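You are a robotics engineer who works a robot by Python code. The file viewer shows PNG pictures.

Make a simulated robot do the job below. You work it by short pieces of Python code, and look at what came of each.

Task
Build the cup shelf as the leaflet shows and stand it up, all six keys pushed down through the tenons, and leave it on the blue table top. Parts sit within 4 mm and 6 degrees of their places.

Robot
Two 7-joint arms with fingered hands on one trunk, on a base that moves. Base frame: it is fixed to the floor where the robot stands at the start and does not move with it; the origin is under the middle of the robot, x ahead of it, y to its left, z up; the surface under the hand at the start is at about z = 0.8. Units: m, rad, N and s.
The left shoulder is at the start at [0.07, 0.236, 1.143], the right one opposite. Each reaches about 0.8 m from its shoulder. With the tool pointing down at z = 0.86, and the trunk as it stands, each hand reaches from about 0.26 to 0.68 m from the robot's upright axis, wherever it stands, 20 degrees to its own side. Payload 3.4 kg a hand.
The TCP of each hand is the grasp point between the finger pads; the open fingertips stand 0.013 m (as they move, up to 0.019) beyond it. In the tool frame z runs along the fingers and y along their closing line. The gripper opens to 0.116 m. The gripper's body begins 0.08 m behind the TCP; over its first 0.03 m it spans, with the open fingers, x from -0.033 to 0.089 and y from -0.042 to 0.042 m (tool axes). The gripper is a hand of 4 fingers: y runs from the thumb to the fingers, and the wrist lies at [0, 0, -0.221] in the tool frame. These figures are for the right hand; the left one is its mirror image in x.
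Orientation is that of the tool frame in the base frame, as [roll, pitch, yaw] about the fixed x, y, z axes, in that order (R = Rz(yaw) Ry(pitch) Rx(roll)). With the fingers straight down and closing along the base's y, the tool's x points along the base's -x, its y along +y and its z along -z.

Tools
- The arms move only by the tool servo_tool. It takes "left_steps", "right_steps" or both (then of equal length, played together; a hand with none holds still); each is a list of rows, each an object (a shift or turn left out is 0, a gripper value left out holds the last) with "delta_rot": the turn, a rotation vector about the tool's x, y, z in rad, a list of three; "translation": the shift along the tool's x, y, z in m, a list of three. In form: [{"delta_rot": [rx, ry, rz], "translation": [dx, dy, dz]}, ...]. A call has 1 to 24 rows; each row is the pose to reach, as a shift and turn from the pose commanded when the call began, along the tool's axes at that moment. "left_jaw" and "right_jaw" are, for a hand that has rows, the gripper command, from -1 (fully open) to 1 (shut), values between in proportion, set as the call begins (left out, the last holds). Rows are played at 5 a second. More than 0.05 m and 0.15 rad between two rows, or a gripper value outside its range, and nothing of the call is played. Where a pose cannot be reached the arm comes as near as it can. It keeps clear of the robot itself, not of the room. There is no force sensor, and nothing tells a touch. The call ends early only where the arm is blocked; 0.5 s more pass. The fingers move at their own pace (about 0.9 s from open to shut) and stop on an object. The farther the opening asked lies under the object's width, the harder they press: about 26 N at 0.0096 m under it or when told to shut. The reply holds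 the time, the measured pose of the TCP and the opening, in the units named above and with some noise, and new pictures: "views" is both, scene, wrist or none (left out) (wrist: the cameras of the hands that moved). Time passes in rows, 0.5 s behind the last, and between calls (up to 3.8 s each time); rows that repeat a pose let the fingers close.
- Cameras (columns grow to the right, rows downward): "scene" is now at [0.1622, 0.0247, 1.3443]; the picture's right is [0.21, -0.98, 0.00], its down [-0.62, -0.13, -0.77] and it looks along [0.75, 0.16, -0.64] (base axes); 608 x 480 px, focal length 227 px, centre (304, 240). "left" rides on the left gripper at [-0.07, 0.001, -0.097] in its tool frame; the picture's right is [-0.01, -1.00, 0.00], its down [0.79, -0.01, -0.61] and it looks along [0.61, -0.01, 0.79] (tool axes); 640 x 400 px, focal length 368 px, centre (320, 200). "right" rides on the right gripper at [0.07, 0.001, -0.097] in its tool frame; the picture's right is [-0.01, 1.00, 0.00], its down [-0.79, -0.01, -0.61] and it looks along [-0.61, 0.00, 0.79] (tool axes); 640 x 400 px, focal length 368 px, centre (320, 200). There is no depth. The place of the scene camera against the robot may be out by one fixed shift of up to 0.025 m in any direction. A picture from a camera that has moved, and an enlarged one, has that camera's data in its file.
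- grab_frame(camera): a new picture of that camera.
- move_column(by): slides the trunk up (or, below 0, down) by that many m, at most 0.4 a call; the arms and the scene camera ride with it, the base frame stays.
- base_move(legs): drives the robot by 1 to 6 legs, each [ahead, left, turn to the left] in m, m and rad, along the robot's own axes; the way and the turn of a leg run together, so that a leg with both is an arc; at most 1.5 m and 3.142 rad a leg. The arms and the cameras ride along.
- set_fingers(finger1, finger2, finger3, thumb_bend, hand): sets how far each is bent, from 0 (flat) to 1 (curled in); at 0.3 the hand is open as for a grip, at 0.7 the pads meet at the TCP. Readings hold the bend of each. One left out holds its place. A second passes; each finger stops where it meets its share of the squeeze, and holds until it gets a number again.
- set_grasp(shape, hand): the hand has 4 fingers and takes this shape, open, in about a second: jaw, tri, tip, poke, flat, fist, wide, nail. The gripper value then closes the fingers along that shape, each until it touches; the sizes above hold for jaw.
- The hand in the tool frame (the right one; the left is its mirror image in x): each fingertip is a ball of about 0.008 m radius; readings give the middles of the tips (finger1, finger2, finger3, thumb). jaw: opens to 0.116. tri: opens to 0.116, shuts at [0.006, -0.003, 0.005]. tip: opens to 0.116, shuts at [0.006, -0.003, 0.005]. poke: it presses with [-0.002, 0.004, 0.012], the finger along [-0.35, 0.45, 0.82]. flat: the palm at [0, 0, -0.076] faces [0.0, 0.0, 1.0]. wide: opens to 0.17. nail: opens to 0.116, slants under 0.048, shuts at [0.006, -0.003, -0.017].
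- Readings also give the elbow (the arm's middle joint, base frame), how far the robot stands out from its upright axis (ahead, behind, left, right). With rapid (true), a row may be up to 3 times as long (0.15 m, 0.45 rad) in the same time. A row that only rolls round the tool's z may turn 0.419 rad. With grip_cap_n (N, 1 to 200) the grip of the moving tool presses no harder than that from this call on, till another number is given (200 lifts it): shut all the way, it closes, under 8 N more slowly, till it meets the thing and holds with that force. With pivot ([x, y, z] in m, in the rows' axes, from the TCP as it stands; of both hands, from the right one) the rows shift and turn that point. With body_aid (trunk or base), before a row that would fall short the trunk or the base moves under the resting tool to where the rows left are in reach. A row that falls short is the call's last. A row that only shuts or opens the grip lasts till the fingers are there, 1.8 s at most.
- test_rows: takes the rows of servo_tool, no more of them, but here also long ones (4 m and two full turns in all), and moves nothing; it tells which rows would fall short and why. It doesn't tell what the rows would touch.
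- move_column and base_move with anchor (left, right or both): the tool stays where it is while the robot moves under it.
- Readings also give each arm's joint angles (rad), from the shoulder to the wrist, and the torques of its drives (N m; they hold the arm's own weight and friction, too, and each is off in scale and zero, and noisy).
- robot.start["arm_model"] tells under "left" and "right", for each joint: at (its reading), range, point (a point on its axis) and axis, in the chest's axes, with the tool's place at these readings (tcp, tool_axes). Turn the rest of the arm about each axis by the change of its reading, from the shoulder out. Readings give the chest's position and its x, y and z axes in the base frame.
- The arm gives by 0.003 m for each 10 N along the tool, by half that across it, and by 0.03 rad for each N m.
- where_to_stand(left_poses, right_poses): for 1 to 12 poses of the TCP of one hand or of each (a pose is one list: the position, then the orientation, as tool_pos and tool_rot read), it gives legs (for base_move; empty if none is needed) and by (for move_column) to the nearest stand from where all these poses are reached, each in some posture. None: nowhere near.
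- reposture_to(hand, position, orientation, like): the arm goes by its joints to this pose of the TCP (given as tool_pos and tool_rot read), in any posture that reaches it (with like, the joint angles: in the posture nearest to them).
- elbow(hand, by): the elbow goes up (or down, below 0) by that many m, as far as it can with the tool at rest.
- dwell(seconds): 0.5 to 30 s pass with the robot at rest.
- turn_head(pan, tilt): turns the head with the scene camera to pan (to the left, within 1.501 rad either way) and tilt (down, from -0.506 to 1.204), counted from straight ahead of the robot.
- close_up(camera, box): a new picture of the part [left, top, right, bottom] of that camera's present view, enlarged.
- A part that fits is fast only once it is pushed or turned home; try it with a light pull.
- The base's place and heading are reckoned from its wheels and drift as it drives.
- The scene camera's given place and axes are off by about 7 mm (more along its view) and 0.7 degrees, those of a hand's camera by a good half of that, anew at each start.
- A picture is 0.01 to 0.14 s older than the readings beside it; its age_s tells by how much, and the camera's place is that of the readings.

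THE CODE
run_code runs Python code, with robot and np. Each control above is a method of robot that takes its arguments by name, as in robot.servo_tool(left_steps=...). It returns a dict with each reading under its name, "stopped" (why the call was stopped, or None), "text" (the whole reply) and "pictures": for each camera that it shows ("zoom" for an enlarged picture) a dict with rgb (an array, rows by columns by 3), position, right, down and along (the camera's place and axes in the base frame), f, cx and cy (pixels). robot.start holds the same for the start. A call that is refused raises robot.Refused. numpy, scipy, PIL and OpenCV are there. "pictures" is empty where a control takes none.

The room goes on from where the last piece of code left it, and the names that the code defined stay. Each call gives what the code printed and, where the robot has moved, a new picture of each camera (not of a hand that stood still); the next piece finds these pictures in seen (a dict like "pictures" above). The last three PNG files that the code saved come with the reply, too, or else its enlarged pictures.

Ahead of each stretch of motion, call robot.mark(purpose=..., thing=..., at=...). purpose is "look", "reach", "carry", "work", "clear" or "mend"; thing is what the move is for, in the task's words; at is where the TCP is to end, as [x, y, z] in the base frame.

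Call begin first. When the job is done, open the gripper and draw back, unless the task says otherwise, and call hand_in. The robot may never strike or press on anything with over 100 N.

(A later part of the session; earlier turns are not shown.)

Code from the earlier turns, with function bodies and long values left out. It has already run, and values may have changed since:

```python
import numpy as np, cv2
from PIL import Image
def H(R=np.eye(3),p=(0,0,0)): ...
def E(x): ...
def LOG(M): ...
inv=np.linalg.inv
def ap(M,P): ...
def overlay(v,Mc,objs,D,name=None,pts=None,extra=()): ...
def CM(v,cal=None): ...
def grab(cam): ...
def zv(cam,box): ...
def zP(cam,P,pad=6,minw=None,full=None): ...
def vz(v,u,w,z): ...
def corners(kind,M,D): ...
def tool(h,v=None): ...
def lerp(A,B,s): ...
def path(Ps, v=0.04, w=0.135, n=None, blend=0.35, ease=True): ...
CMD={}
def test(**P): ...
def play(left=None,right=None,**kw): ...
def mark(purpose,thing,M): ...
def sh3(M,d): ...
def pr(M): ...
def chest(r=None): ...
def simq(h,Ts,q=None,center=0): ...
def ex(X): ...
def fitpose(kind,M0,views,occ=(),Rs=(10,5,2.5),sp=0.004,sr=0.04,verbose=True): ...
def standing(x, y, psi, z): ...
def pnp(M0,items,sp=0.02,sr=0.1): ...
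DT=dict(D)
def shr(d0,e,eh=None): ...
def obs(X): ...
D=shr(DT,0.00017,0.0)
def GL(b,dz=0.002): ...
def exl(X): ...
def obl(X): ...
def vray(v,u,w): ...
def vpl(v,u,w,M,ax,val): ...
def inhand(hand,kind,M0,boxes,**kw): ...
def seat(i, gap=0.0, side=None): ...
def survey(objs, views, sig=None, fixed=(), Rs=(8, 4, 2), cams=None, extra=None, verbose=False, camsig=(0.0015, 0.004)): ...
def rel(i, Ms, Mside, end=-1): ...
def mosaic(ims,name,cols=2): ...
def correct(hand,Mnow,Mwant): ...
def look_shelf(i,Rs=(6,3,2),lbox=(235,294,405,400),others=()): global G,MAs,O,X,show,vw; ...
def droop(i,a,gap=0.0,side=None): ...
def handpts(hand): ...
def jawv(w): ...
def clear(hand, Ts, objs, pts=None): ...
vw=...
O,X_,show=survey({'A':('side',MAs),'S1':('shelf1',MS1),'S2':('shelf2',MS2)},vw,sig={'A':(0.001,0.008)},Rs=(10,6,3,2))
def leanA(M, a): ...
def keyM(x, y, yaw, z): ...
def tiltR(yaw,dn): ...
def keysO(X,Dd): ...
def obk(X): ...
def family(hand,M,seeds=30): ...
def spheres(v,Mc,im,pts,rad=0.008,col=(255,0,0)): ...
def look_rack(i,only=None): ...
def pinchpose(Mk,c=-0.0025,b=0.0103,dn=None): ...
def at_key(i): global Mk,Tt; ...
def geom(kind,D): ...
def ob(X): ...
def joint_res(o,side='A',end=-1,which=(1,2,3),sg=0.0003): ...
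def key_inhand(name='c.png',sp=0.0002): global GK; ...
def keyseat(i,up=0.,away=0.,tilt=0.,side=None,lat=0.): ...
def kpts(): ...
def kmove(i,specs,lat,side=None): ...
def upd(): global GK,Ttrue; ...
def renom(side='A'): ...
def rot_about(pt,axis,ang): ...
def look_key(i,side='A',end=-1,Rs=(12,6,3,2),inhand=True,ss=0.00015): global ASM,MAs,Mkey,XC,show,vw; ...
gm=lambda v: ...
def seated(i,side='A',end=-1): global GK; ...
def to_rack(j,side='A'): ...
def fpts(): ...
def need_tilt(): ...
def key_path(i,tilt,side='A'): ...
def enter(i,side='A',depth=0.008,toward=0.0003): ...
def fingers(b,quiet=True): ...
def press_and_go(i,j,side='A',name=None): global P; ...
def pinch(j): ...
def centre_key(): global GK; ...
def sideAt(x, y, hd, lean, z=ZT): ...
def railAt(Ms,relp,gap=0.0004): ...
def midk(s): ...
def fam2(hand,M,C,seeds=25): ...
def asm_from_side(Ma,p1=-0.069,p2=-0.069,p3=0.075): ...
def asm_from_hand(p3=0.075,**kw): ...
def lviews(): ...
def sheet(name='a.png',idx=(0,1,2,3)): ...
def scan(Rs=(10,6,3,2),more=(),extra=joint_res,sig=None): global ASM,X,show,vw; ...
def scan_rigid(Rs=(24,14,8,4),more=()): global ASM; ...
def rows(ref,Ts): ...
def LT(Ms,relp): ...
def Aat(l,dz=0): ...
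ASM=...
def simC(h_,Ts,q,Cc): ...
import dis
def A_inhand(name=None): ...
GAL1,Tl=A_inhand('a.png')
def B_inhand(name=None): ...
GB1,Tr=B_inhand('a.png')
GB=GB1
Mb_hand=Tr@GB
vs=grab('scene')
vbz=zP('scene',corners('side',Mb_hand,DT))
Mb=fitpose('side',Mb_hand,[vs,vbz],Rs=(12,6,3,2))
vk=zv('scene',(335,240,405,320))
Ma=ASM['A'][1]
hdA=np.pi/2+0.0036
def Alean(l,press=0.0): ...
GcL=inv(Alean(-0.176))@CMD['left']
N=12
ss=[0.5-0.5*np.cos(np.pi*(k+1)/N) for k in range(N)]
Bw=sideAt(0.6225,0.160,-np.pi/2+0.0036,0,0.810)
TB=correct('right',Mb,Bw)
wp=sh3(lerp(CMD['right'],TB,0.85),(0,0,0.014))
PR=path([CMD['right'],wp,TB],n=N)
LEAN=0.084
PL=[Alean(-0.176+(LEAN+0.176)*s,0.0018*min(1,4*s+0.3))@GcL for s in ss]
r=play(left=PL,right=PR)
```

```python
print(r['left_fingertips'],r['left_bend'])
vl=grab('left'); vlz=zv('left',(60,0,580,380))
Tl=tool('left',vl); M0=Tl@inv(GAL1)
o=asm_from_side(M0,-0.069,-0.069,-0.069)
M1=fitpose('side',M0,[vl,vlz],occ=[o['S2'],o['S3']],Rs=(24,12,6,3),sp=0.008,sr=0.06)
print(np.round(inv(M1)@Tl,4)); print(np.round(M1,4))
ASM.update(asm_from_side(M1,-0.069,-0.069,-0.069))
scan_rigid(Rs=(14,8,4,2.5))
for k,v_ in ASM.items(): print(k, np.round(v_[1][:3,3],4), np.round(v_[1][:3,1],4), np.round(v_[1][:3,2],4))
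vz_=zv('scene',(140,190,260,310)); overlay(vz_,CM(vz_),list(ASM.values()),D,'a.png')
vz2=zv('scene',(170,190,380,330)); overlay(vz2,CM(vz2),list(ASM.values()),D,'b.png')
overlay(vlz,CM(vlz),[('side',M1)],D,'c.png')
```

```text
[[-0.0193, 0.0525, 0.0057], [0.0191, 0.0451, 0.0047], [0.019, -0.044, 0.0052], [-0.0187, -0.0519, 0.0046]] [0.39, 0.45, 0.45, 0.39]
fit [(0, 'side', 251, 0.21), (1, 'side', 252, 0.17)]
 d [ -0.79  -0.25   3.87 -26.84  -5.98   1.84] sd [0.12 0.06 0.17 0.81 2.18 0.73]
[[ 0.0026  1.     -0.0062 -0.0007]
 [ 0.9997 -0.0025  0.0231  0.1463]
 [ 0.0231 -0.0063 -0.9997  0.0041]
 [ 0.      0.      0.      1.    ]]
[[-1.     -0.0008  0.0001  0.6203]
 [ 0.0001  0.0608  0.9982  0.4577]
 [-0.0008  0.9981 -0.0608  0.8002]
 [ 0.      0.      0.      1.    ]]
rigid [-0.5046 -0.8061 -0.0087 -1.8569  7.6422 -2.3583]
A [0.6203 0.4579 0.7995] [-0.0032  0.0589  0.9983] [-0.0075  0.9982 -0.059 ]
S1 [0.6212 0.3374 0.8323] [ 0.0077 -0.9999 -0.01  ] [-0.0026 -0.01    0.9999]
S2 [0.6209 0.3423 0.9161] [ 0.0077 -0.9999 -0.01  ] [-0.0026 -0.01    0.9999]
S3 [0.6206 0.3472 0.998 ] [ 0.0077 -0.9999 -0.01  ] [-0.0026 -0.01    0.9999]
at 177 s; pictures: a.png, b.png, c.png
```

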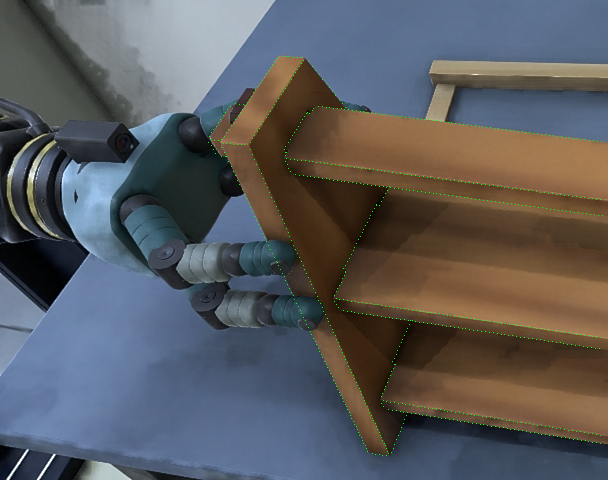

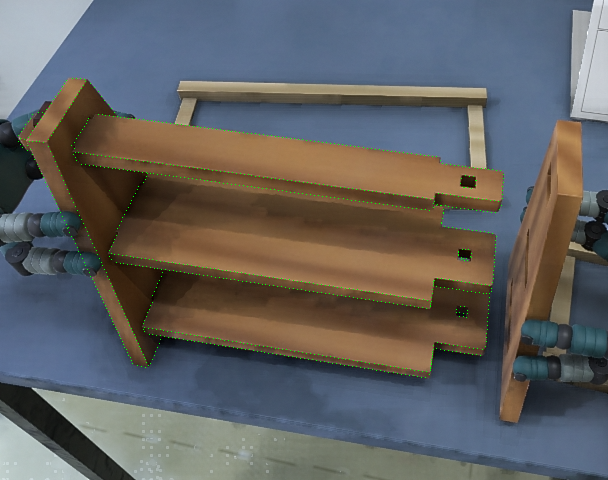

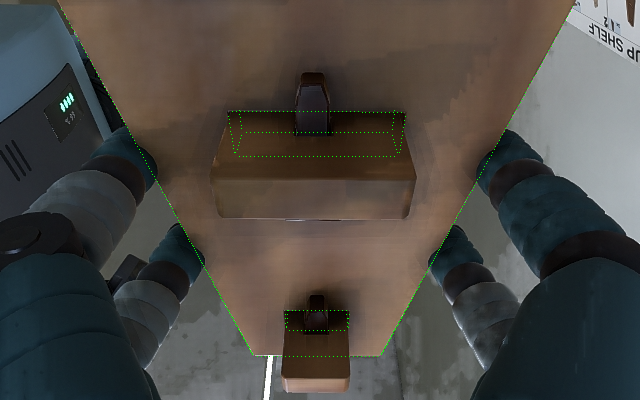

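```python
import io,contextlib
def d_(f):
    s=io.StringIO()
    with contextlib.redirect_stdout(s): dis.dis(f)
    out=[]
    for l in s.getvalue().splitlines():
        p=l.split()
        if '(' in l: out.append(l[l.index('(')+1:l.rindex(')')] if any(k in l for k in ('LOAD','BINARY_OP','COMPARE','KW')) else ('='+l[l.index('(')+1:l.rindex(')')] if 'STORE' in l else ''))
        elif 'RETURN' in l: out.append('RET\n')
        elif 'CALL' in l: out.append('()')
    return ' '.join(o for o in out if o)
print(d_(survey)); print('-----'); print(d_(scan)); print('-----'); print(d_(joint_res)); print('----'); print(d_(seat)); print('----'); print(d_(rel))
```

```text
objs n n, n np zeros + NULL|self 6 () to L2 =X0 =n sig =sig objs n n, n 0 np r_ np broadcast_to + NULL|self sig get + NULL|self n (0.003, 0.02) () 0 3 () np broadcast_to + NULL|self sig get + NULL|self n (0.003, 0.02) () 1 3 () to L7 =pri =n set + NULL <code object <genexpr> at 0x7f85d5a26930, file "<string>", line 6> views () () 'scene' - =c np array + NULL|self cams get + NULL|self c np zeros + NULL|self 6 () () () X0, c 0 np r_ camsig 0 3 * camsig 1 3 * pri, c to L10 <code object MC at 0x7f85d5a84750, file "<string>", line 8> =MC objs <code object OB at 0x7f85d6774d50, file "<string>", line 9> =OB MC OB fixed views <code object ob at 0x556f6b8f6590, file "<string>", line 10> =ob solve + NULL X0, pri ob, Rs verbose extra OB extra <code object <lambda> at 0x7f85d5a22c40, file "<string>", line 12> None ('Rs', 'verbose', 'extra') () =X =sd X =n print + NULL ' ' n np round + NULL|self X n 1000 * 2 () 'sd' np round + NULL|self sd, n 1000 * 2 () () to L15 OB X () =o MC X fixed o views <code object show at 0x7f85d6774ea0, file "<string>", line 15> =show o n n, n o n 1 to L18 =n X show RET
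 =n =n =n RET
 .0 v, v 'cam' to L2 v 'cam' 'scene' bool(==) CM + NULL v () RET
 CM + NULL v () E + NULL X, v 'cam' () @ RET
 objs items + NULL|self () n k M =n =k, M n, k M E + NULL X, n () @ to L2 =M =k =n RET
 =M =k =n OB X () =o D views v n v, v MC X, v () o n n, n v get + NULL|self 'only' o () to L4 o, n to L4 =n o n n, n v get + NULL|self 'only' o () to L10 o, n to L10 =n list + NULL fixed () + to L2 =n =v RET
 =n =n =n =v extra OB X () () RET
 overlay + NULL views i MC X views i () list + NULL o values + NULL|self () () D name 'extra' fixed kw ()
-----
grab + NULL 'scene' () =vf ASM 'A' 1 =A_ ap + NULL A_ (0, 0.19, 0) () ap + NULL A_ (0.02, 0.05, -0.01) () ap + NULL ASM 'S1' 1 (0.01, 0.11, 0) () ap + NULL ASM 'S2' 1 (0, 0.11, 0) () ap + NULL ASM 'S3' 1 (0, 0.11, 0) () =pts pts p =p zP + NULL 'scene' p, vf ('full',) () to L2 =p list + NULL more () + =vw survey + NULL ASM vw sig ASM k k, k (0.002, 0.012) to L6 =k Rs, extra ('sig', 'Rs', 'extra') () =O =X =show ASM k k, k ASM k 0 O, k to L11 =k =ASM (1, 2, 3) =i rel + NULL i, O 'S%d' i % O 'A' () to L14 print + NULL O 'A' () print + NULL 'free tips' np round + NULL|self (1, 2, 3) i =i ap + NULL O 'S%d' i % (0, 0.155, 0) () to L17 =i 4 () ravel + NULL|self () () =p =k =k =i
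-----
=r which =i ap + NULL inv + NULL o, side 1 () o 'S%d' i % 1 @ 0 end 0.122 * 0 () p, r p 0 sg 1.5 * / p 1 DT 'z%d' i % - sg / += =r r append + NULL|self end -1 bool(==) LOG + NULL inv + NULL seat + NULL i 0 o, side 1 () () o 'S%d' i % 1 @ () 4 0.006 / 0 () to L1 np array + NULL|self r () RET

----
side MAs side H + NULL np array + NULL|self (1, 0, 0) (0, 0, -1.0) (0, 1, 0) () T 0 DT 'z%d' i % -0.12200000000000001 gap - () @ RET

----
inv + NULL seat + NULL i 0.04 Mside () () Ms @ =R_ ap + NULL R_ (0, -0.155, 0) () np array + NULL|self (0, -0.155, 0) () - =tip print + NULL 'tip across/gap/up mm' np round + NULL|self tip 1000 * 2 () 'pitch(+far end up)/roll/yaw mrad' np round + NULL|self LOG + NULL R_ () 3 None 1000 * 1 () () tip LOG + NULL R_ () 3 None RET
at 177 s; pictures: none, as the robot has not moved
```

```python
GB,Tr=B_inhand()
ASM['B']=('side',Tr@GB)
XR=np.zeros(6)
def tipsB(o=None,pt=0.155):
    o=o or {k:v[1] for k,v in ASM.items()}
    out=[]
    for i in (1,2,3):
        R_=inv(o['B'])@o['S%d'%i]
        p=ap(R_,np.array([0,pt,0]))
        d=R_[:3,1]; xa=R_[:3,0]
        out.append([p[0]*1e3,(p[1]-DT['z%d'%i])*1e3,(p[2]+0.007)*1e3,d[0]*1e3,d[1]*1e3,-xa[1]*1e3])
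    return np.array(out)
def scanB(Rs=(8,4,2.5,2),extra=joint_res,sg=(0.002,0.012),pics=True):
    global vw,XR,O,showB
    vf=grab('scene')
    A_=ASM['A'][1]; B_=ASM['B'][1]
    pts=[ap(A_,np.array([0,0.19,0])),ap(A_,np.array([0.02,0.05,-0.01])),
         ap(ASM['S3'][1],np.array([0,0.14,0])),ap(ASM['S1'][1],np.array([0.0,0.13,0.03])),ap(B_,np.array([0,0.18,0])),ap(B_,np.array([-0.02,0.05,0])),ap(ASM['S2'][1],np.array([0,0,0]))]
    vw=[zP('scene',np.array([p]),full=vf) for p in pts]
    vw+= [zv('right',(230,80,440,210)), zv('right',(150,0,530,360))]
    O,X_,showB=survey(ASM,vw,sig={k:sg for k in ASM},Rs=Rs,extra=extra,cams={'right':XR})
    XR=X_['right']
    for k in ASM: ASM[k]=(ASM[k][0],O[k])
    np.set_printoptions(suppress=True,linewidth=160)
    print('A base',np.round(O['A'][:3,3],4),'up',np.round(O['A'][:3,1],4),'n',np.round(O['A'][:3,2],4))
    print('B base',np.round(O['B'][:3,3],4),'up',np.round(O['B'][:3,1],4),'n',np.round(O['B'][:3,2],4))
    print('tips in B: across, up, depth(mm) | yaw, pitch, roll (mrad)'); print(np.round(tipsB(),2))
    print('XR',np.round(XR*1e3,2))
    if pics: mosaic([showB(i,None) for i in (2,3,4,7)],'a.png')
scanB()
```

```text
A [-0.39 -0.13  0.59 -2.14  5.63 -1.08] sd [0.11 0.16 0.1  0.62 1.43 0.64]
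  S1 [-0.28  0.1  -0.51 -5.63 -0.12  2.52] sd [0.07 0.03 0.12 1.5  2.28 0.67]
  S2 [-0.16  0.05 -0.6  -4.89  0.32  2.7 ] sd [0.05 0.02 0.07 0.54 1.03 0.34]
  S3 [-1.22 -0.   -1.32 -8.92  6.83  7.38] sd [0.12 0.02 0.15 1.32 1.88 1.03]
  B [ 0.09  0.1  -1.47  2.01 -0.98  1.17] sd [0.08 0.12 0.03 0.16 0.4  0.42]
  right [-0.03 -0.86  1.24  0.53  0.72 -1.97] sd [0.15 0.16 0.08 0.67 0.57 0.81]
A base [0.6207 0.4585 0.7994] up [-0.0042  0.0568  0.9984] n [-0.0132  0.9983 -0.0568]
B base [0.6214 0.1592 0.8109] up [-0.0018  0.0017  1.    ] n [ 0.0061 -1.      0.0017]
tips in B: across, up, depth(mm) | yaw, pitch, roll (mrad)
[[  1.79 -15.46 -16.09   4.11 -17.31   0.86]
 [  1.61 -15.58 -20.95   4.3  -16.58   1.3 ]
 [  3.31 -17.05 -25.72   9.   -20.58   7.88]]
XR [-0.03 -0.86  1.24  0.53  0.72 -1.97]
Traceback (most recent call last):
  File "code149", line 30, in <module>
    scanB()
    ~~~~~^^
  File "code149", line 29, in scanB
    if pics: mosaic([showB(i,None) for i in (2,3,4,7)],'a.png')
             ~~~~~~^^^^^^^^^^^^^^^^^^^^^^^^^^^^^^^^^^^^^^^^^^^^
TypeError: int() argument must be a string, a bytes-like object or a real number, not 'NoneType'
at 177 s; pictures: 799_zoom.png, 800_zoom.png, 801_zoom.png
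```

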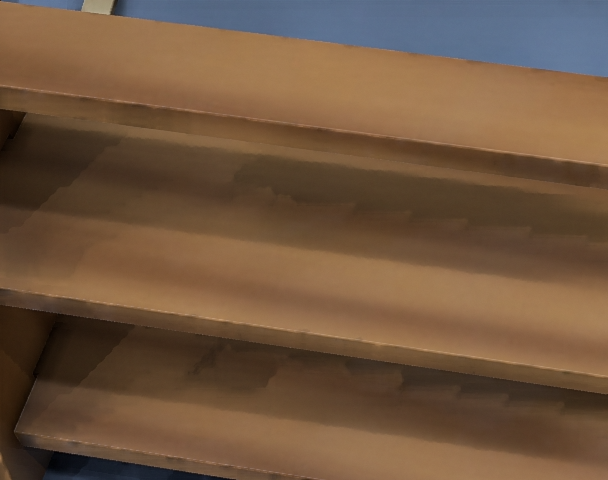

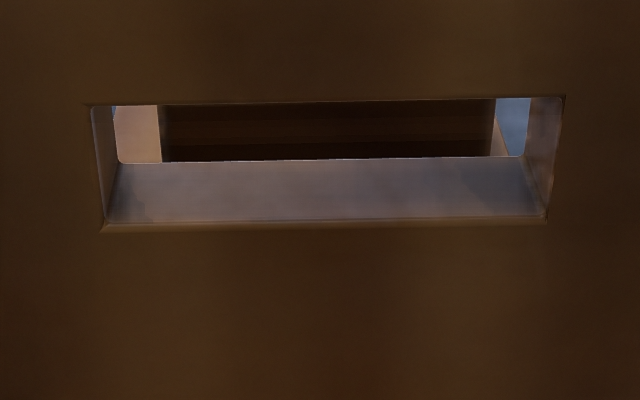

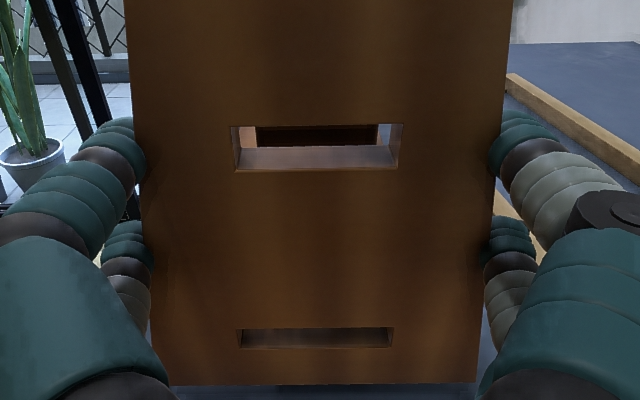

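```python
def jr_droop(o):
    r_=list(joint_res(o))
    ang=[LOG(inv(seat(i,0,o['A'][1]))@o['S%d'%i][1])[3:] for i in (1,2,3)]
    r_+=[(ang[0][0]-ang[1][0])/0.001,(ang[2][0]-ang[1][0])/0.001]+[a_[1]/0.001 for a_ in ang]
    return np.array(r_)
def ovB(i):
    v=vw[i]; Mc=CM(v) if v['cam']=='scene' else CM(v)@E(XR)
    return overlay(v,Mc,list(ASM.values()),D)
scanB(extra=jr_droop,pics=False)
print([np.round(LOG(inv(seat(i,0,ASM['A'][1]))@ASM['S%d'%i][1])*1e3,1) for i in (1,2,3)])
mosaic([ovB(i) for i in (2,3,4,7)],'a.png')
```

```text
A [ 0.03  0.02  0.   -0.06  0.55  0.13] sd [0.11 0.15 0.1  0.6  1.43 0.56]
  S1 [ 0.    0.    0.01  0.18  0.56 -0.04] sd [0.06 0.03 0.12 0.9  1.04 0.47]
  S2 [ 0.01  0.01  0.01 -0.19 -0.04  0.17] sd [0.05 0.02 0.07 0.5  0.78 0.32]
  S3 [ 0.37  0.    0.43  3.49 -5.45 -2.65] sd [0.09 0.02 0.12 0.86 0.99 0.69]
  B [ 0.03 -0.02  0.01 -0.05  0.08  0.05] sd [0.08 0.12 0.03 0.16 0.39 0.41]
  right [-0.01 -0.83  1.26  0.62  0.71 -1.91] sd [0.13 0.15 0.08 0.67 0.47 0.78]
A base [0.6207 0.4585 0.7994] up [-0.0041  0.0567  0.9984] n [-0.0137  0.9983 -0.0568]
B base [0.6215 0.1592 0.8108] up [-0.0018  0.0017  1.    ] n [ 0.0062 -1.      0.0017]
tips in B: across, up, depth(mm) | yaw, pitch, roll (mrad)
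[[  1.75 -15.4  -16.1    4.   -17.19   1.37]
 [  1.6  -15.58 -20.95   4.39 -16.82   1.21]
 [  2.51 -16.06 -25.7    6.26 -17.15   2.34]]
XR [-0.01 -0.83  1.26  0.62  0.71 -1.91]
[array([  0.8,   0.8,  -8.5, -72.2,  -0.2,  -3.7]), array([  0.9,   0.6,  -8.6, -71.9,  -0.3,  -3.3]), array([  0.1,   0.3,  -8.9, -72.2,   0.8,  -1.5])]
at 177 s; pictures: a.png
```

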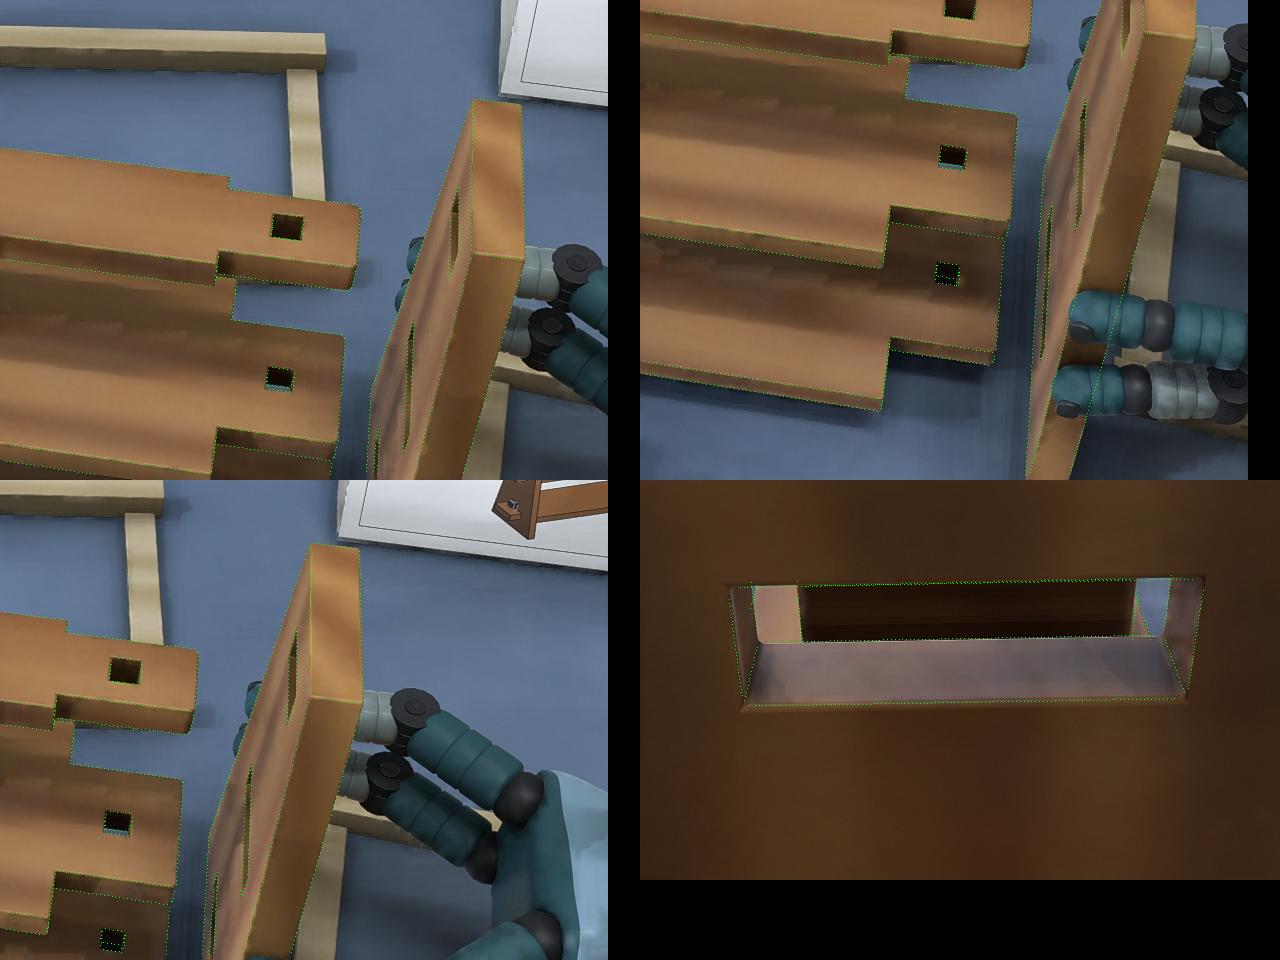

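```python
dl=0.026
TLn=Alean(LEAN+dl,0.0018)@GcL
DA=TLn@inv(CMD['left'])
pred={k:(DA@v[1] if k!='B' else v[1]) for k,v in ASM.items()}
t_=tipsB(pred); print(np.round(t_,2))
def Bmove(da,db,dc,yaw=0,pitch=0,roll=0,about=(0,0.118,-0.007)):
    # mm and mrad in B's frame; dc>0 goes on to the tenons
    B_=ASM['B'][1]; c=np.array(about)
    return B_@H(p=c+np.array([da,db,-dc])*1e-3)@E(np.r_[0,0,0,pitch*1e-3,yaw*1e-3,roll*1e-3])@H(p=-c)
Bn=Bmove(t_[:2,0].mean()+0.1,t_[:2,1].mean(),-t_[0,2]-4,yaw=-5,roll=1.5)
pred['B']=Bn; print(np.round(tipsB(pred),2)); print(np.round(Bn,4))
TBn=correct('right',ASM['B'][1],Bn)
PL=path([CMD['left'],TLn],n=4); PR=path([CMD['right'],TBn],n=4)
print(test(left=PL,right=PR)['text'][:22])
```

```text
[[  1.77  -8.08 -17.03   4.04   8.81   1.2 ]
 [  1.62  -8.41 -24.05   4.44   9.17   1.03]
 [  2.53  -9.04 -30.92   6.3    8.84   2.11]]
[[ -0.17   0.16  -4.     9.06   8.8   -0.3 ]
 [ -0.23  -0.16 -11.03   9.45   9.16  -0.47]
 [  0.77  -0.8  -17.9   11.32   8.83   0.61]]
[[ 1.     -0.0033  0.0012  0.6233]
 [ 0.0012  0.0017 -1.      0.1722]
 [ 0.0033  1.      0.0017  0.8026]
 [ 0.      0.      0.      1.    ]]
every row is in reach
left fingertips at the last pose, as now bent (base frame): [[0.401, 0.618, 0.925], [0.407, 0.625, 0.963], [0.491, 0.653, 0.963], [0.5, 0.651, 0.925]]
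right fingertips at the last pose, as now bent (base frame): [[0.594, 0.369, 0.919], [0.603, 0.371, 0.881], [0.483, 0.334, 0.881], [0.491, 0.336, 0.919]]
every row is in reach
at 177 s; pictures: scene
```

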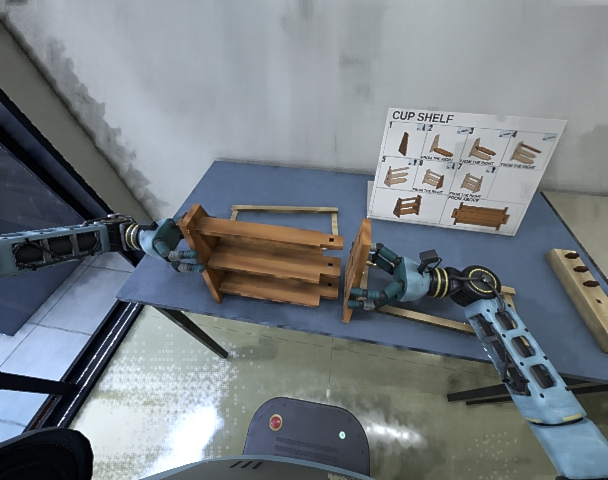

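```python
Bn=Bmove(t_[:2,0].mean()+0.1,t_[:2,1].mean()-0.1,-t_[0,2]-4,yaw=4.5,roll=0.5)
pred['B']=Bn; print(np.round(tipsB(pred),2))
TBn=correct('right',ASM['B'][1],Bn)
PR=path([CMD['right'],TBn],n=4)
mark('work','second side onto the tenons',TBn)
r=play(left=PL,right=PR)
LEAN+=dl
for k in ASM: ASM[k]=(ASM[k][0],pred[k])
```

```text
[[ -0.05   0.26  -4.    -0.45   8.81   0.7 ]
 [ -0.12  -0.06 -11.03  -0.06   9.17   0.53]
 [  0.86  -0.7  -17.89   1.81   8.84   1.61]]
left pos [0.6212 0.4768 0.9457] err mm [ 1.12 -0.78  4.69] mrad [6.7 3.2 3.7] open 0.0858 q [1.389, 1.248, -2.072, 1.384, 0.229, 1.553, -0.682]
right pos [0.6212 0.1681 0.899 ] err mm [-0.52  0.8  -0.86] mrad [-3.  -6.4  4.3] open 0.0998 q [0.066, 0.461, -0.278, 1.761, -1.169, 1.229, -3.014]
t 178.2 chest [0.1433, 0.2562, 1.1438]
at 178 s; pictures: scene, right, left
```

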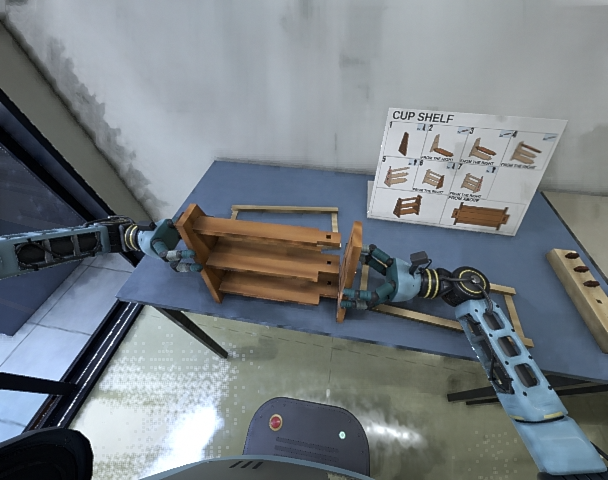

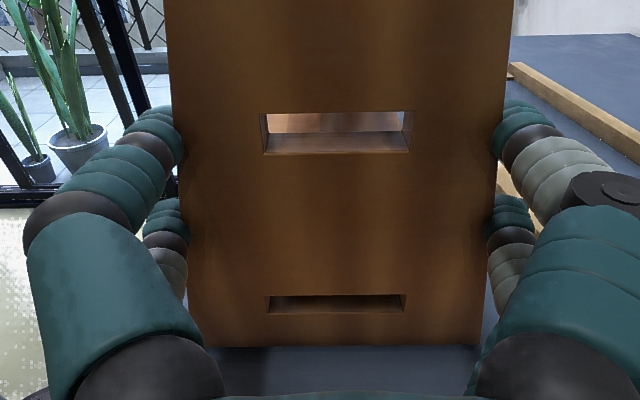

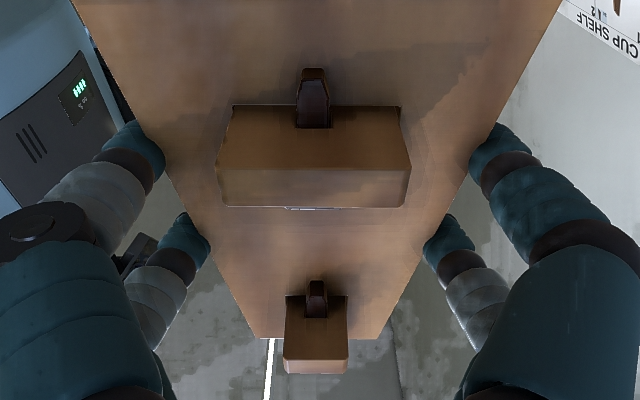

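```python
scanB(extra=jr_droop,pics=False)
mosaic([ovB(i) for i in (2,3,4,7)],'a.png')
```

```text
A [-0.22  0.12 -0.17  5.86 -5.37 -0.95] sd [0.1  0.15 0.1  0.61 1.38 0.56]
  S1 [-0.17 -0.3   0.45  2.58  1.42  0.76] sd [0.06 0.03 0.13 0.91 1.05 0.48]
  S2 [-0.45 -0.73 -0.06  1.53  1.67  1.75] sd [0.06 0.02 0.08 0.55 0.77 0.37]
  S3 [-0.41 -1.02  0.13  1.22  1.17  2.45] sd [0.11 0.02 0.13 0.85 0.99 0.71]
  B [-0.95 -0.14 -0.09  0.6  -3.57  0.02] sd [0.12 0.13 0.03 0.16 0.4  0.51]
  right [-1.2  -2.09  0.55 -4.63  8.33 -4.1 ] sd [0.17 0.18 0.12 0.94 0.72 0.9 ]
A base [0.6209 0.4584 0.7997] up [-0.0052  0.0885  0.9961] n [-0.0083  0.996  -0.0885]
B base [0.6223 0.1723 0.8023] up [-0.0024  0.0011  1.    ] n [ 0.0071 -1.      0.0011]
tips in B: across, up, depth(mm) | yaw, pitch, roll (mrad)
[[  1.15   1.24  -4.24   3.88  11.99   2.09]
 [  1.49   0.23 -11.74   5.26  11.3    2.16]
 [  2.52  -0.26 -18.95   7.83  10.67   2.73]]
XR [-1.2  -2.09  0.55 -4.63  8.33 -4.1 ]
at 178 s; pictures: a.png
```

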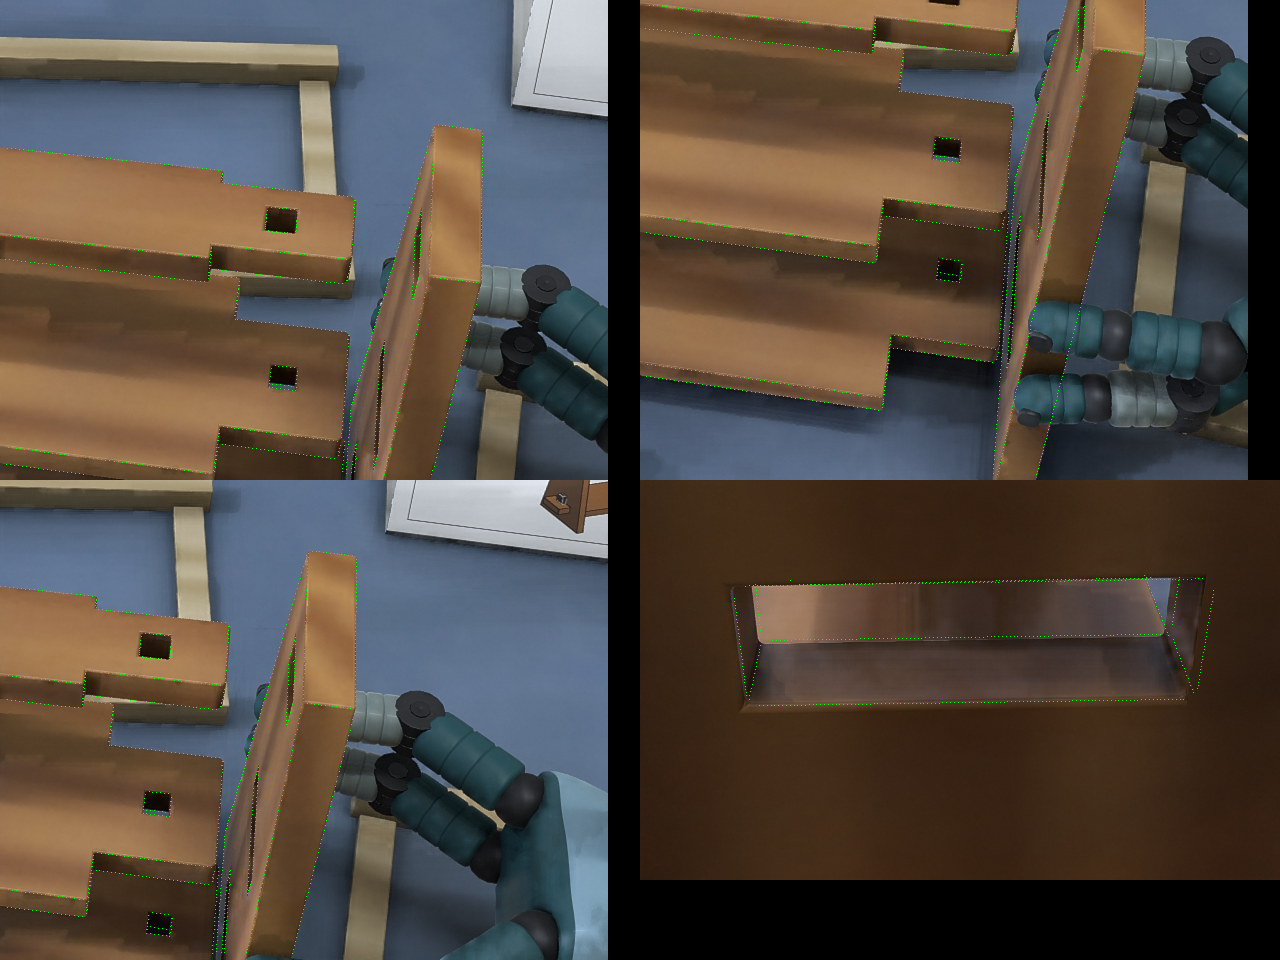

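```python
def scanB(Rs=(6,4,2.5,2),extra=joint_res,sg=(0.002,0.012),pics=True,hold=True):
    global vw,XR,O,GB
    vf=grab('scene')
    A_=ASM['A'][1]; B_=ASM['B'][1]
    pts=[ap(A_,np.array([0,0.19,0])),ap(A_,np.array([0.02,0.05,-0.01])),
         ap(ASM['S3'][1],np.array([0,0.14,0])),ap(ASM['S1'][1],np.array([0.0,0.13,0.03])),ap(B_,np.array([0,0.18,0])),ap(B_,np.array([-0.02,0.05,0])),ap(ASM['S2'][1],np.array([0,0,0]))]
    vw=[zP('scene',np.array([p]),full=vf) for p in pts]
    O,X_,_=survey(ASM,vw,sig={k:sg for k in ASM},Rs=(14,8,4,2.5),extra=extra,verbose=False)
    for k in ASM: ASM[k]=(ASM[k][0],O[k])
    print('scene only'); print(np.round(tipsB(),2))
    if hold:
        GB,Tr=B_inhand()
        vr=[zv('right',(230,80,440,210)), zv('right',(150,0,530,360))]
        for v in vr: v['M']=ASM['B'][1]@inv(tool('right',v)@GB)@v['M']
        vw+=vr
        O,X_,_=survey(ASM,vw,sig={k:sg for k in ASM},Rs=Rs,extra=extra,camsig=(0.003,0.01),verbose=False)
        XR=X_['right']
        for k in ASM: ASM[k]=(ASM[k][0],O[k])
    print('A base',np.round(O['A'][:3,3],4),'up',np.round(O['A'][:3,1],4),'n',np.round(O['A'][:3,2],4))
    print('B base',np.round(O['B'][:3,3],4),'up',np.round(O['B'][:3,1],4),'n',np.round(O['B'][:3,2],4))
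    print('tips in B: across, up, depth(mm) | yaw, pitch, roll (mrad)'); print(np.round(tipsB(),2))
    print('XR',np.round(XR*1e3,2))
    if pics: mosaic([ovB(i) for i in ((2,3,4,7) if hold else (2,3,4,0))],'a.png')
scanB(extra=jr_droop)
```

```text
A [-0.02 -0.03  0.02 -0.09  0.18  0.13] sd [0.1  0.15 0.1  0.61 1.37 0.56]
  S1 [ 0.04  0.01  0.05  0.93 -0.18 -0.4 ] sd [0.06 0.03 0.13 0.93 1.06 0.48]
  S2 [ 0.13  0.03  0.24  1.5  -0.23 -0.97] sd [0.06 0.02 0.09 0.64 0.81 0.42]
  S3 [ 0.04 -0.01  0.06  1.64  0.1  -1.46] sd [0.1  0.02 0.13 0.85 0.99 0.71]
  B [ 0.18 -0.2   0.02  0.    0.08  0.17] sd [0.13 0.22 0.03 0.17 0.41 0.59]
scene only
[[  0.88   1.64  -4.25   3.4   12.92   1.74]
 [  1.05   0.91 -11.74   4.22  12.8    1.76]
 [  2.11   0.25 -18.98   6.29  12.31   2.67]]
  A [ 0.03  0.04 -0.03  0.01 -0.03 -0.1 ] sd [0.1  0.14 0.1  0.61 1.36 0.55]
  S1 [ 0.02  0.01  0.04  0.16  0.16 -0.1 ] sd [0.06 0.03 0.13 0.9  1.04 0.47]
  S2 [ 0.01  0.    0.02  0.05 -0.02 -0.05] sd [0.05 0.02 0.08 0.54 0.8  0.36]
  S3 [ 0.07 -0.    0.07 -0.26 -0.07  0.31] sd [0.1  0.02 0.12 0.83 0.99 0.7 ]
  B [ 0.04 -0.1   0.01  0.03  0.04 -0.19] sd [0.1  0.14 0.03 0.16 0.4  0.49]
  right [ 0.34  0.37  0.26  1.59 -1.53 -2.01] sd [0.14 0.16 0.09 0.8  0.55 0.94]
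A base [0.6209 0.4584 0.7997] up [-0.0052  0.0884  0.9961] n [-0.0084  0.996  -0.0884]
B base [0.6225 0.1723 0.802 ] up [-0.0023  0.0011  1.    ] n [ 0.0072 -1.      0.0011]
tips in B: across, up, depth(mm) | yaw, pitch, roll (mrad)
[[  0.81   1.81  -4.25   3.26  13.11   2.09]
 [  0.97   1.04 -11.75   4.12  12.88   1.94]
 [  2.01   0.38 -19.     6.56  12.08   2.79]]
XR [ 0.34  0.37  0.26  1.59 -1.53 -2.01]
at 178 s; pictures: a.png
```

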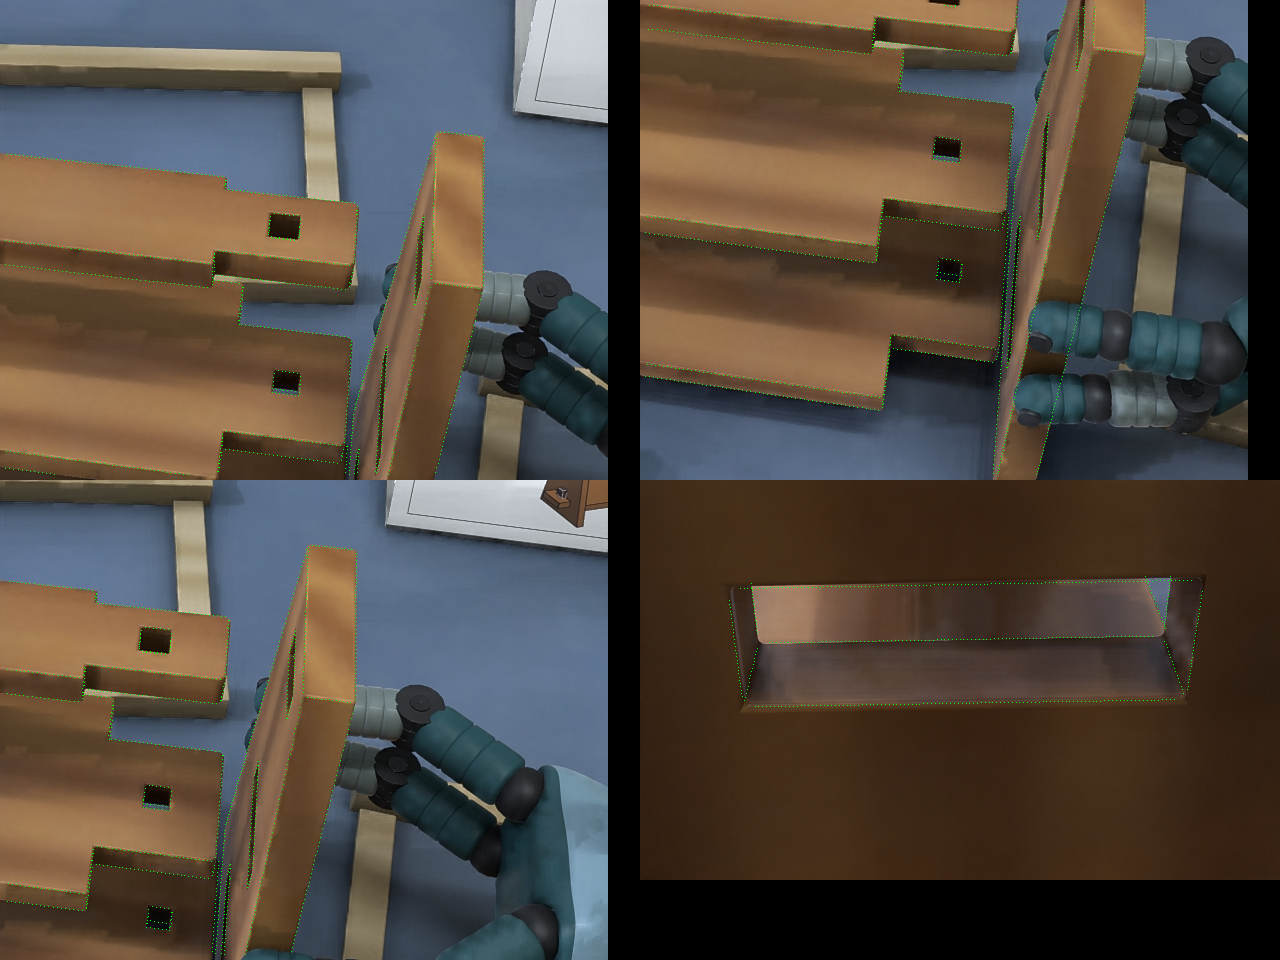

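```python
def Bgo(steps,left=None):
    # steps: list of B target poses
    B0=ASM['B'][1]
    PR=[correct('right',B0,b_) for b_ in steps]
    r=play(right=PR,left=left) if left is not None else play(right=PR)
    ASM['B']=('side',steps[-1]); return r
kw=dict(yaw=2.5,roll=-2.5)
st=[Bmove(1.1,1.5,1.5,**kw),Bmove(1.1,1.5,3.5,**kw),Bmove(1.1,1.5,6,**kw),Bmove(1.1,1.4,9,**kw)]
p_={k:v[1] for k,v in ASM.items()}; p_['B']=st[-1]; print(np.round(tipsB(p_),2))
r=Bgo(st)
```

```text
[[-0.1   0.41  4.75  0.73 13.11  4.59]
 [-0.13 -0.36 -2.75  1.59 12.88  4.44]
 [ 0.74 -1.02 -9.99  4.03 12.09  5.29]]
right pos [0.6238 0.1758 0.9026] err mm [ 1.04 -0.52  1.31] mrad [-3.3 -9.8  1.5] open 0.0998 q [0.08, 0.45, -0.295, 1.763, -1.183, 1.215, -3.0]
t 179.3 chest [0.1433, 0.2561, 1.1438]
at 179 s; pictures: scene, right
```

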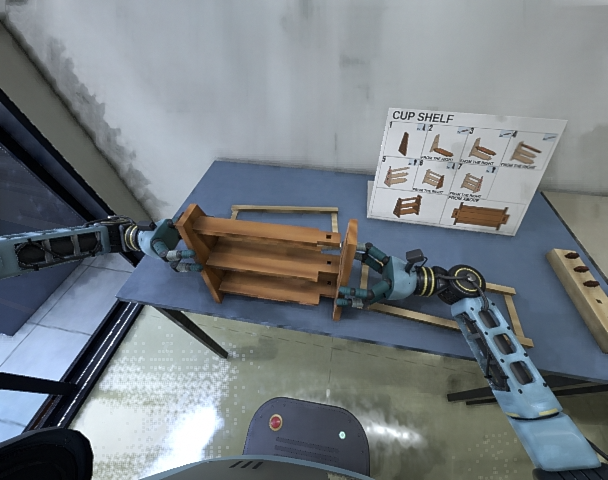

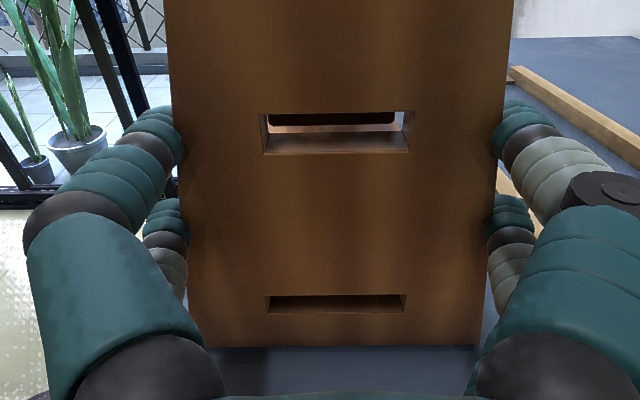

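```python
_sv=survey
def survey(*a,**k):
    s=io.StringIO()
    with contextlib.redirect_stdout(s): o=_sv(*a,**k)
    return o
scanB(extra=jr_droop)
```

```text
scene only
[[  0.16  -1.48   3.71   6.11   9.99   2.35]
 [ -0.33  -1.73  -3.49   4.95  10.66   2.54]
 [  0.68  -2.31 -10.53   7.39  10.03   3.15]]
A base [0.621  0.4585 0.7996] up [-0.0055  0.0869  0.9962] n [-0.01    0.9962 -0.087 ]
B base [0.6237 0.1804 0.8048] up [-0.0028  0.0018  1.    ] n [ 0.0069 -1.      0.0019]
tips in B: across, up, depth(mm) | yaw, pitch, roll (mrad)
[[  0.61  -2.33   3.73   6.96   8.58   1.74]
 [  0.35  -2.78  -3.48   6.25   8.93   1.85]
 [  1.46  -3.28 -10.53   8.92   8.35   2.5 ]]
XR [ 0.08  0.11 -0.23  3.24 -2.1  -4.18]
at 179 s; pictures: a.png
```

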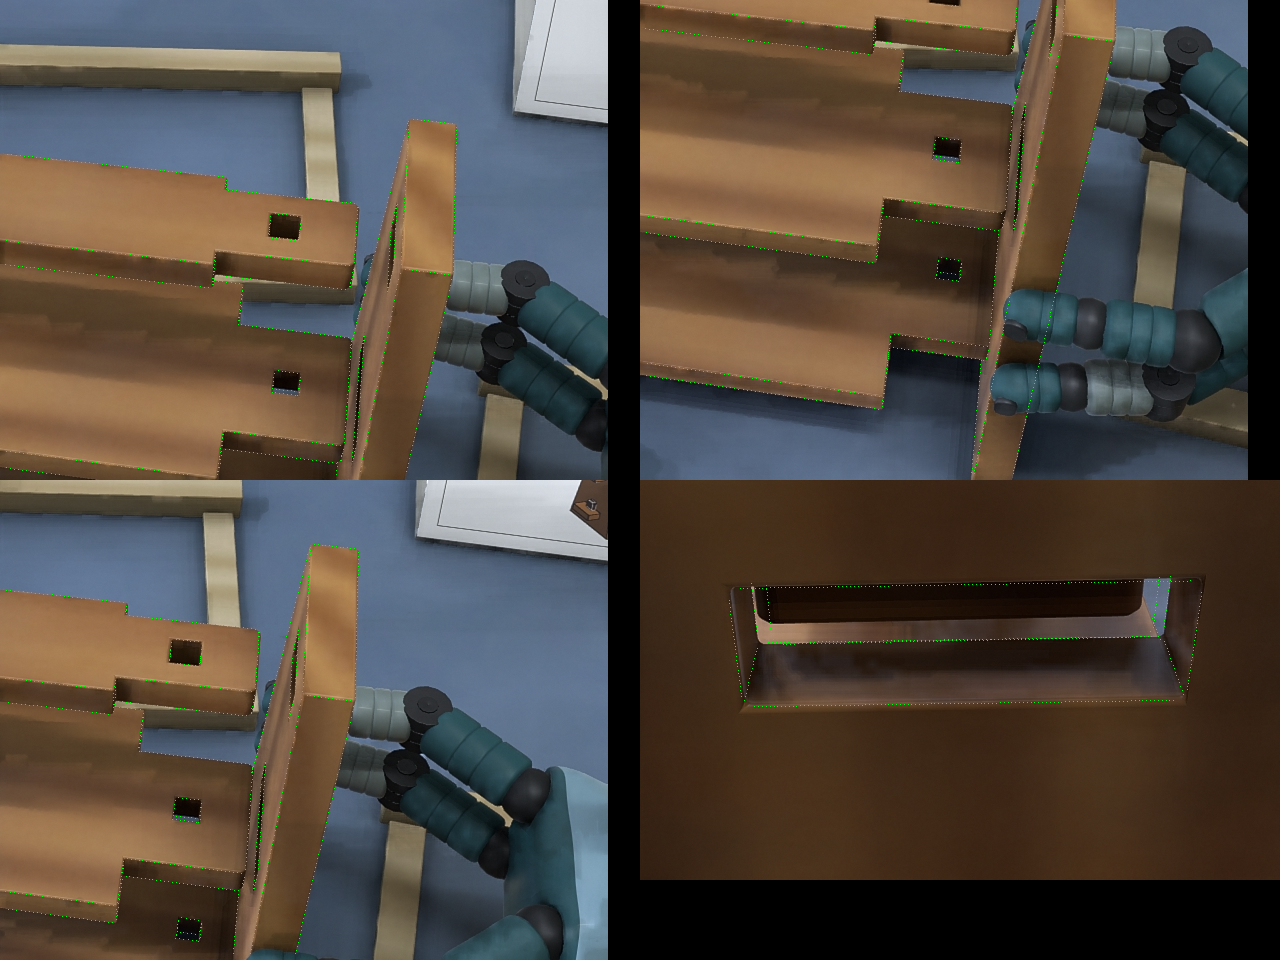

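```python
v=zv('right',(250,95,420,165))
Image.fromarray(np.clip((v['rgb']/255.)**0.6*255,0,255).astype(np.uint8)).resize((1280,800),Image.BICUBIC).save('a.png')
Mb_=tool('right',v)@GB
im=overlay(v,CM(v),[('side',Mb_)],D,'b.png')
print(v['rgb'].shape)
def jr23(o):
    r_=list(joint_res(o))
    ang=[LOG(inv(seat(i,0,o['A'][1]))@o['S%d'%i][1])[3:] for i in (1,2,3)]
    p=ap(inv(o['B'][1])@o['S1'][1],np.array([0,0.155,0]))
    r_+=[(ang[2][0]-ang[1][0])/0.001]+[a_[1]/0.001 for a_ in ang]
    return np.array(r_)
scanB(extra=jr23,hold=False,pics=False)
```

```text
(400, 640, 3)
scene only
[[  0.49  -2.17   3.69   7.41   6.65   2.85]
 [ -0.48  -1.48  -3.47   4.34  11.32   2.69]
 [  0.41  -1.98 -10.51   6.4   10.91   3.35]]
A base [0.621  0.4584 0.7996] up [-0.0055  0.0867  0.9962] n [-0.01    0.9962 -0.0868]
B base [0.6241 0.1804 0.8042] up [-0.0019  0.0017  1.    ] n [ 0.0074 -1.      0.0017]
tips in B: across, up, depth(mm) | yaw, pitch, roll (mrad)
[[  0.49  -2.17   3.69   7.41   6.65   2.85]
 [ -0.48  -1.48  -3.47   4.34  11.32   2.69]
 [  0.41  -1.98 -10.51   6.4   10.91   3.35]]
XR [ 0.08  0.11 -0.23  3.24 -2.1  -4.18]
at 179 s; pictures: a.png, b.png
```

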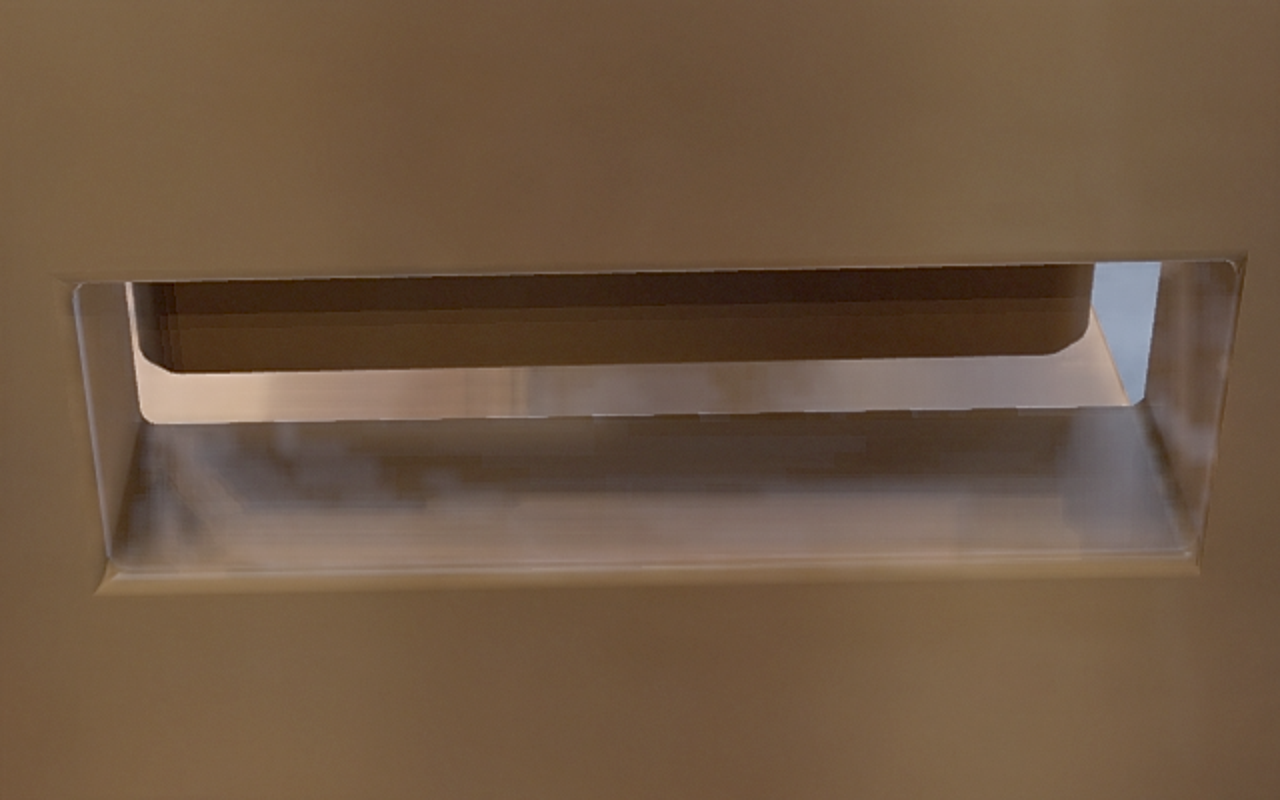

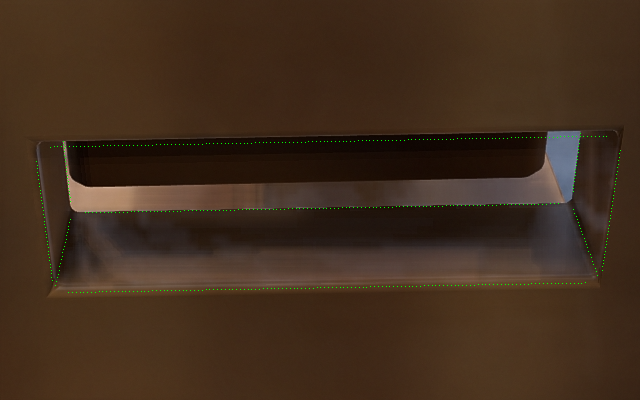

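```python
def inB(u,w,c):
    p=vpl(v,u,w,Mb_,2,c)
    p=np.array(p); 
    return p
for nm,(u,w,c) in {'tip low L':(88,187,-0.0105),'tip low R':(525,177,-0.0105),'tip side L':(67,150,-0.0125),'tip side R':(547,140,-0.0125),'slot in low L':(75,212,-0.007),'slot in low R':(567,203,-0.007),'slot in side L':(64,150,-0.007),'slot in side R':(579,140,-0.007),'slot out top L':(42,141,0.007),'slot out top R':(615,130,0.007),'slot out low':(300,283,0.007)}.items():
    p=inB(u,w,c); print(nm,np.round(p*1e3,2))
```

```text
tip low L [-21.33 112.19 -10.5 ]
tip low R [ 18.8  112.34 -10.5 ]
tip side L [-23.18 114.95 -12.5 ]
tip side R [ 20.84 115.01 -12.5 ]
slot in low L [-22.23 111.52  -7.  ]
slot in low R [ 22.13 111.48  -7.  ]
slot in side L [-22.55 117.6   -7.  ]
slot in side R [ 22.47 117.58  -7.  ]
slot out top L [-21.84 125.09   7.  ]
slot out top R [ 21.8  125.06   7.  ]
slot out low [ -2.2  112.11   7.  ]
at 179 s; pictures: none, as the robot has not moved
```

```python
kw=dict(yaw=2.5,roll=0)
st=[Bmove(-0.7,-1.2,c_,**kw) for c_ in (1.5,4,7,10,13,16.5)]
r=Bgo(st)
```

```text
right pos [0.6222 0.1923 0.8985] err mm [ 0.23 -0.54 -1.48] mrad [-2.4 -7.7  8.8] open 0.0998 q [0.099, 0.419, -0.337, 1.751, -1.213, 1.192, -2.998]
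t 181.4 chest [0.1433, 0.2558, 1.1439]
at 181 s; pictures: scene, right
```

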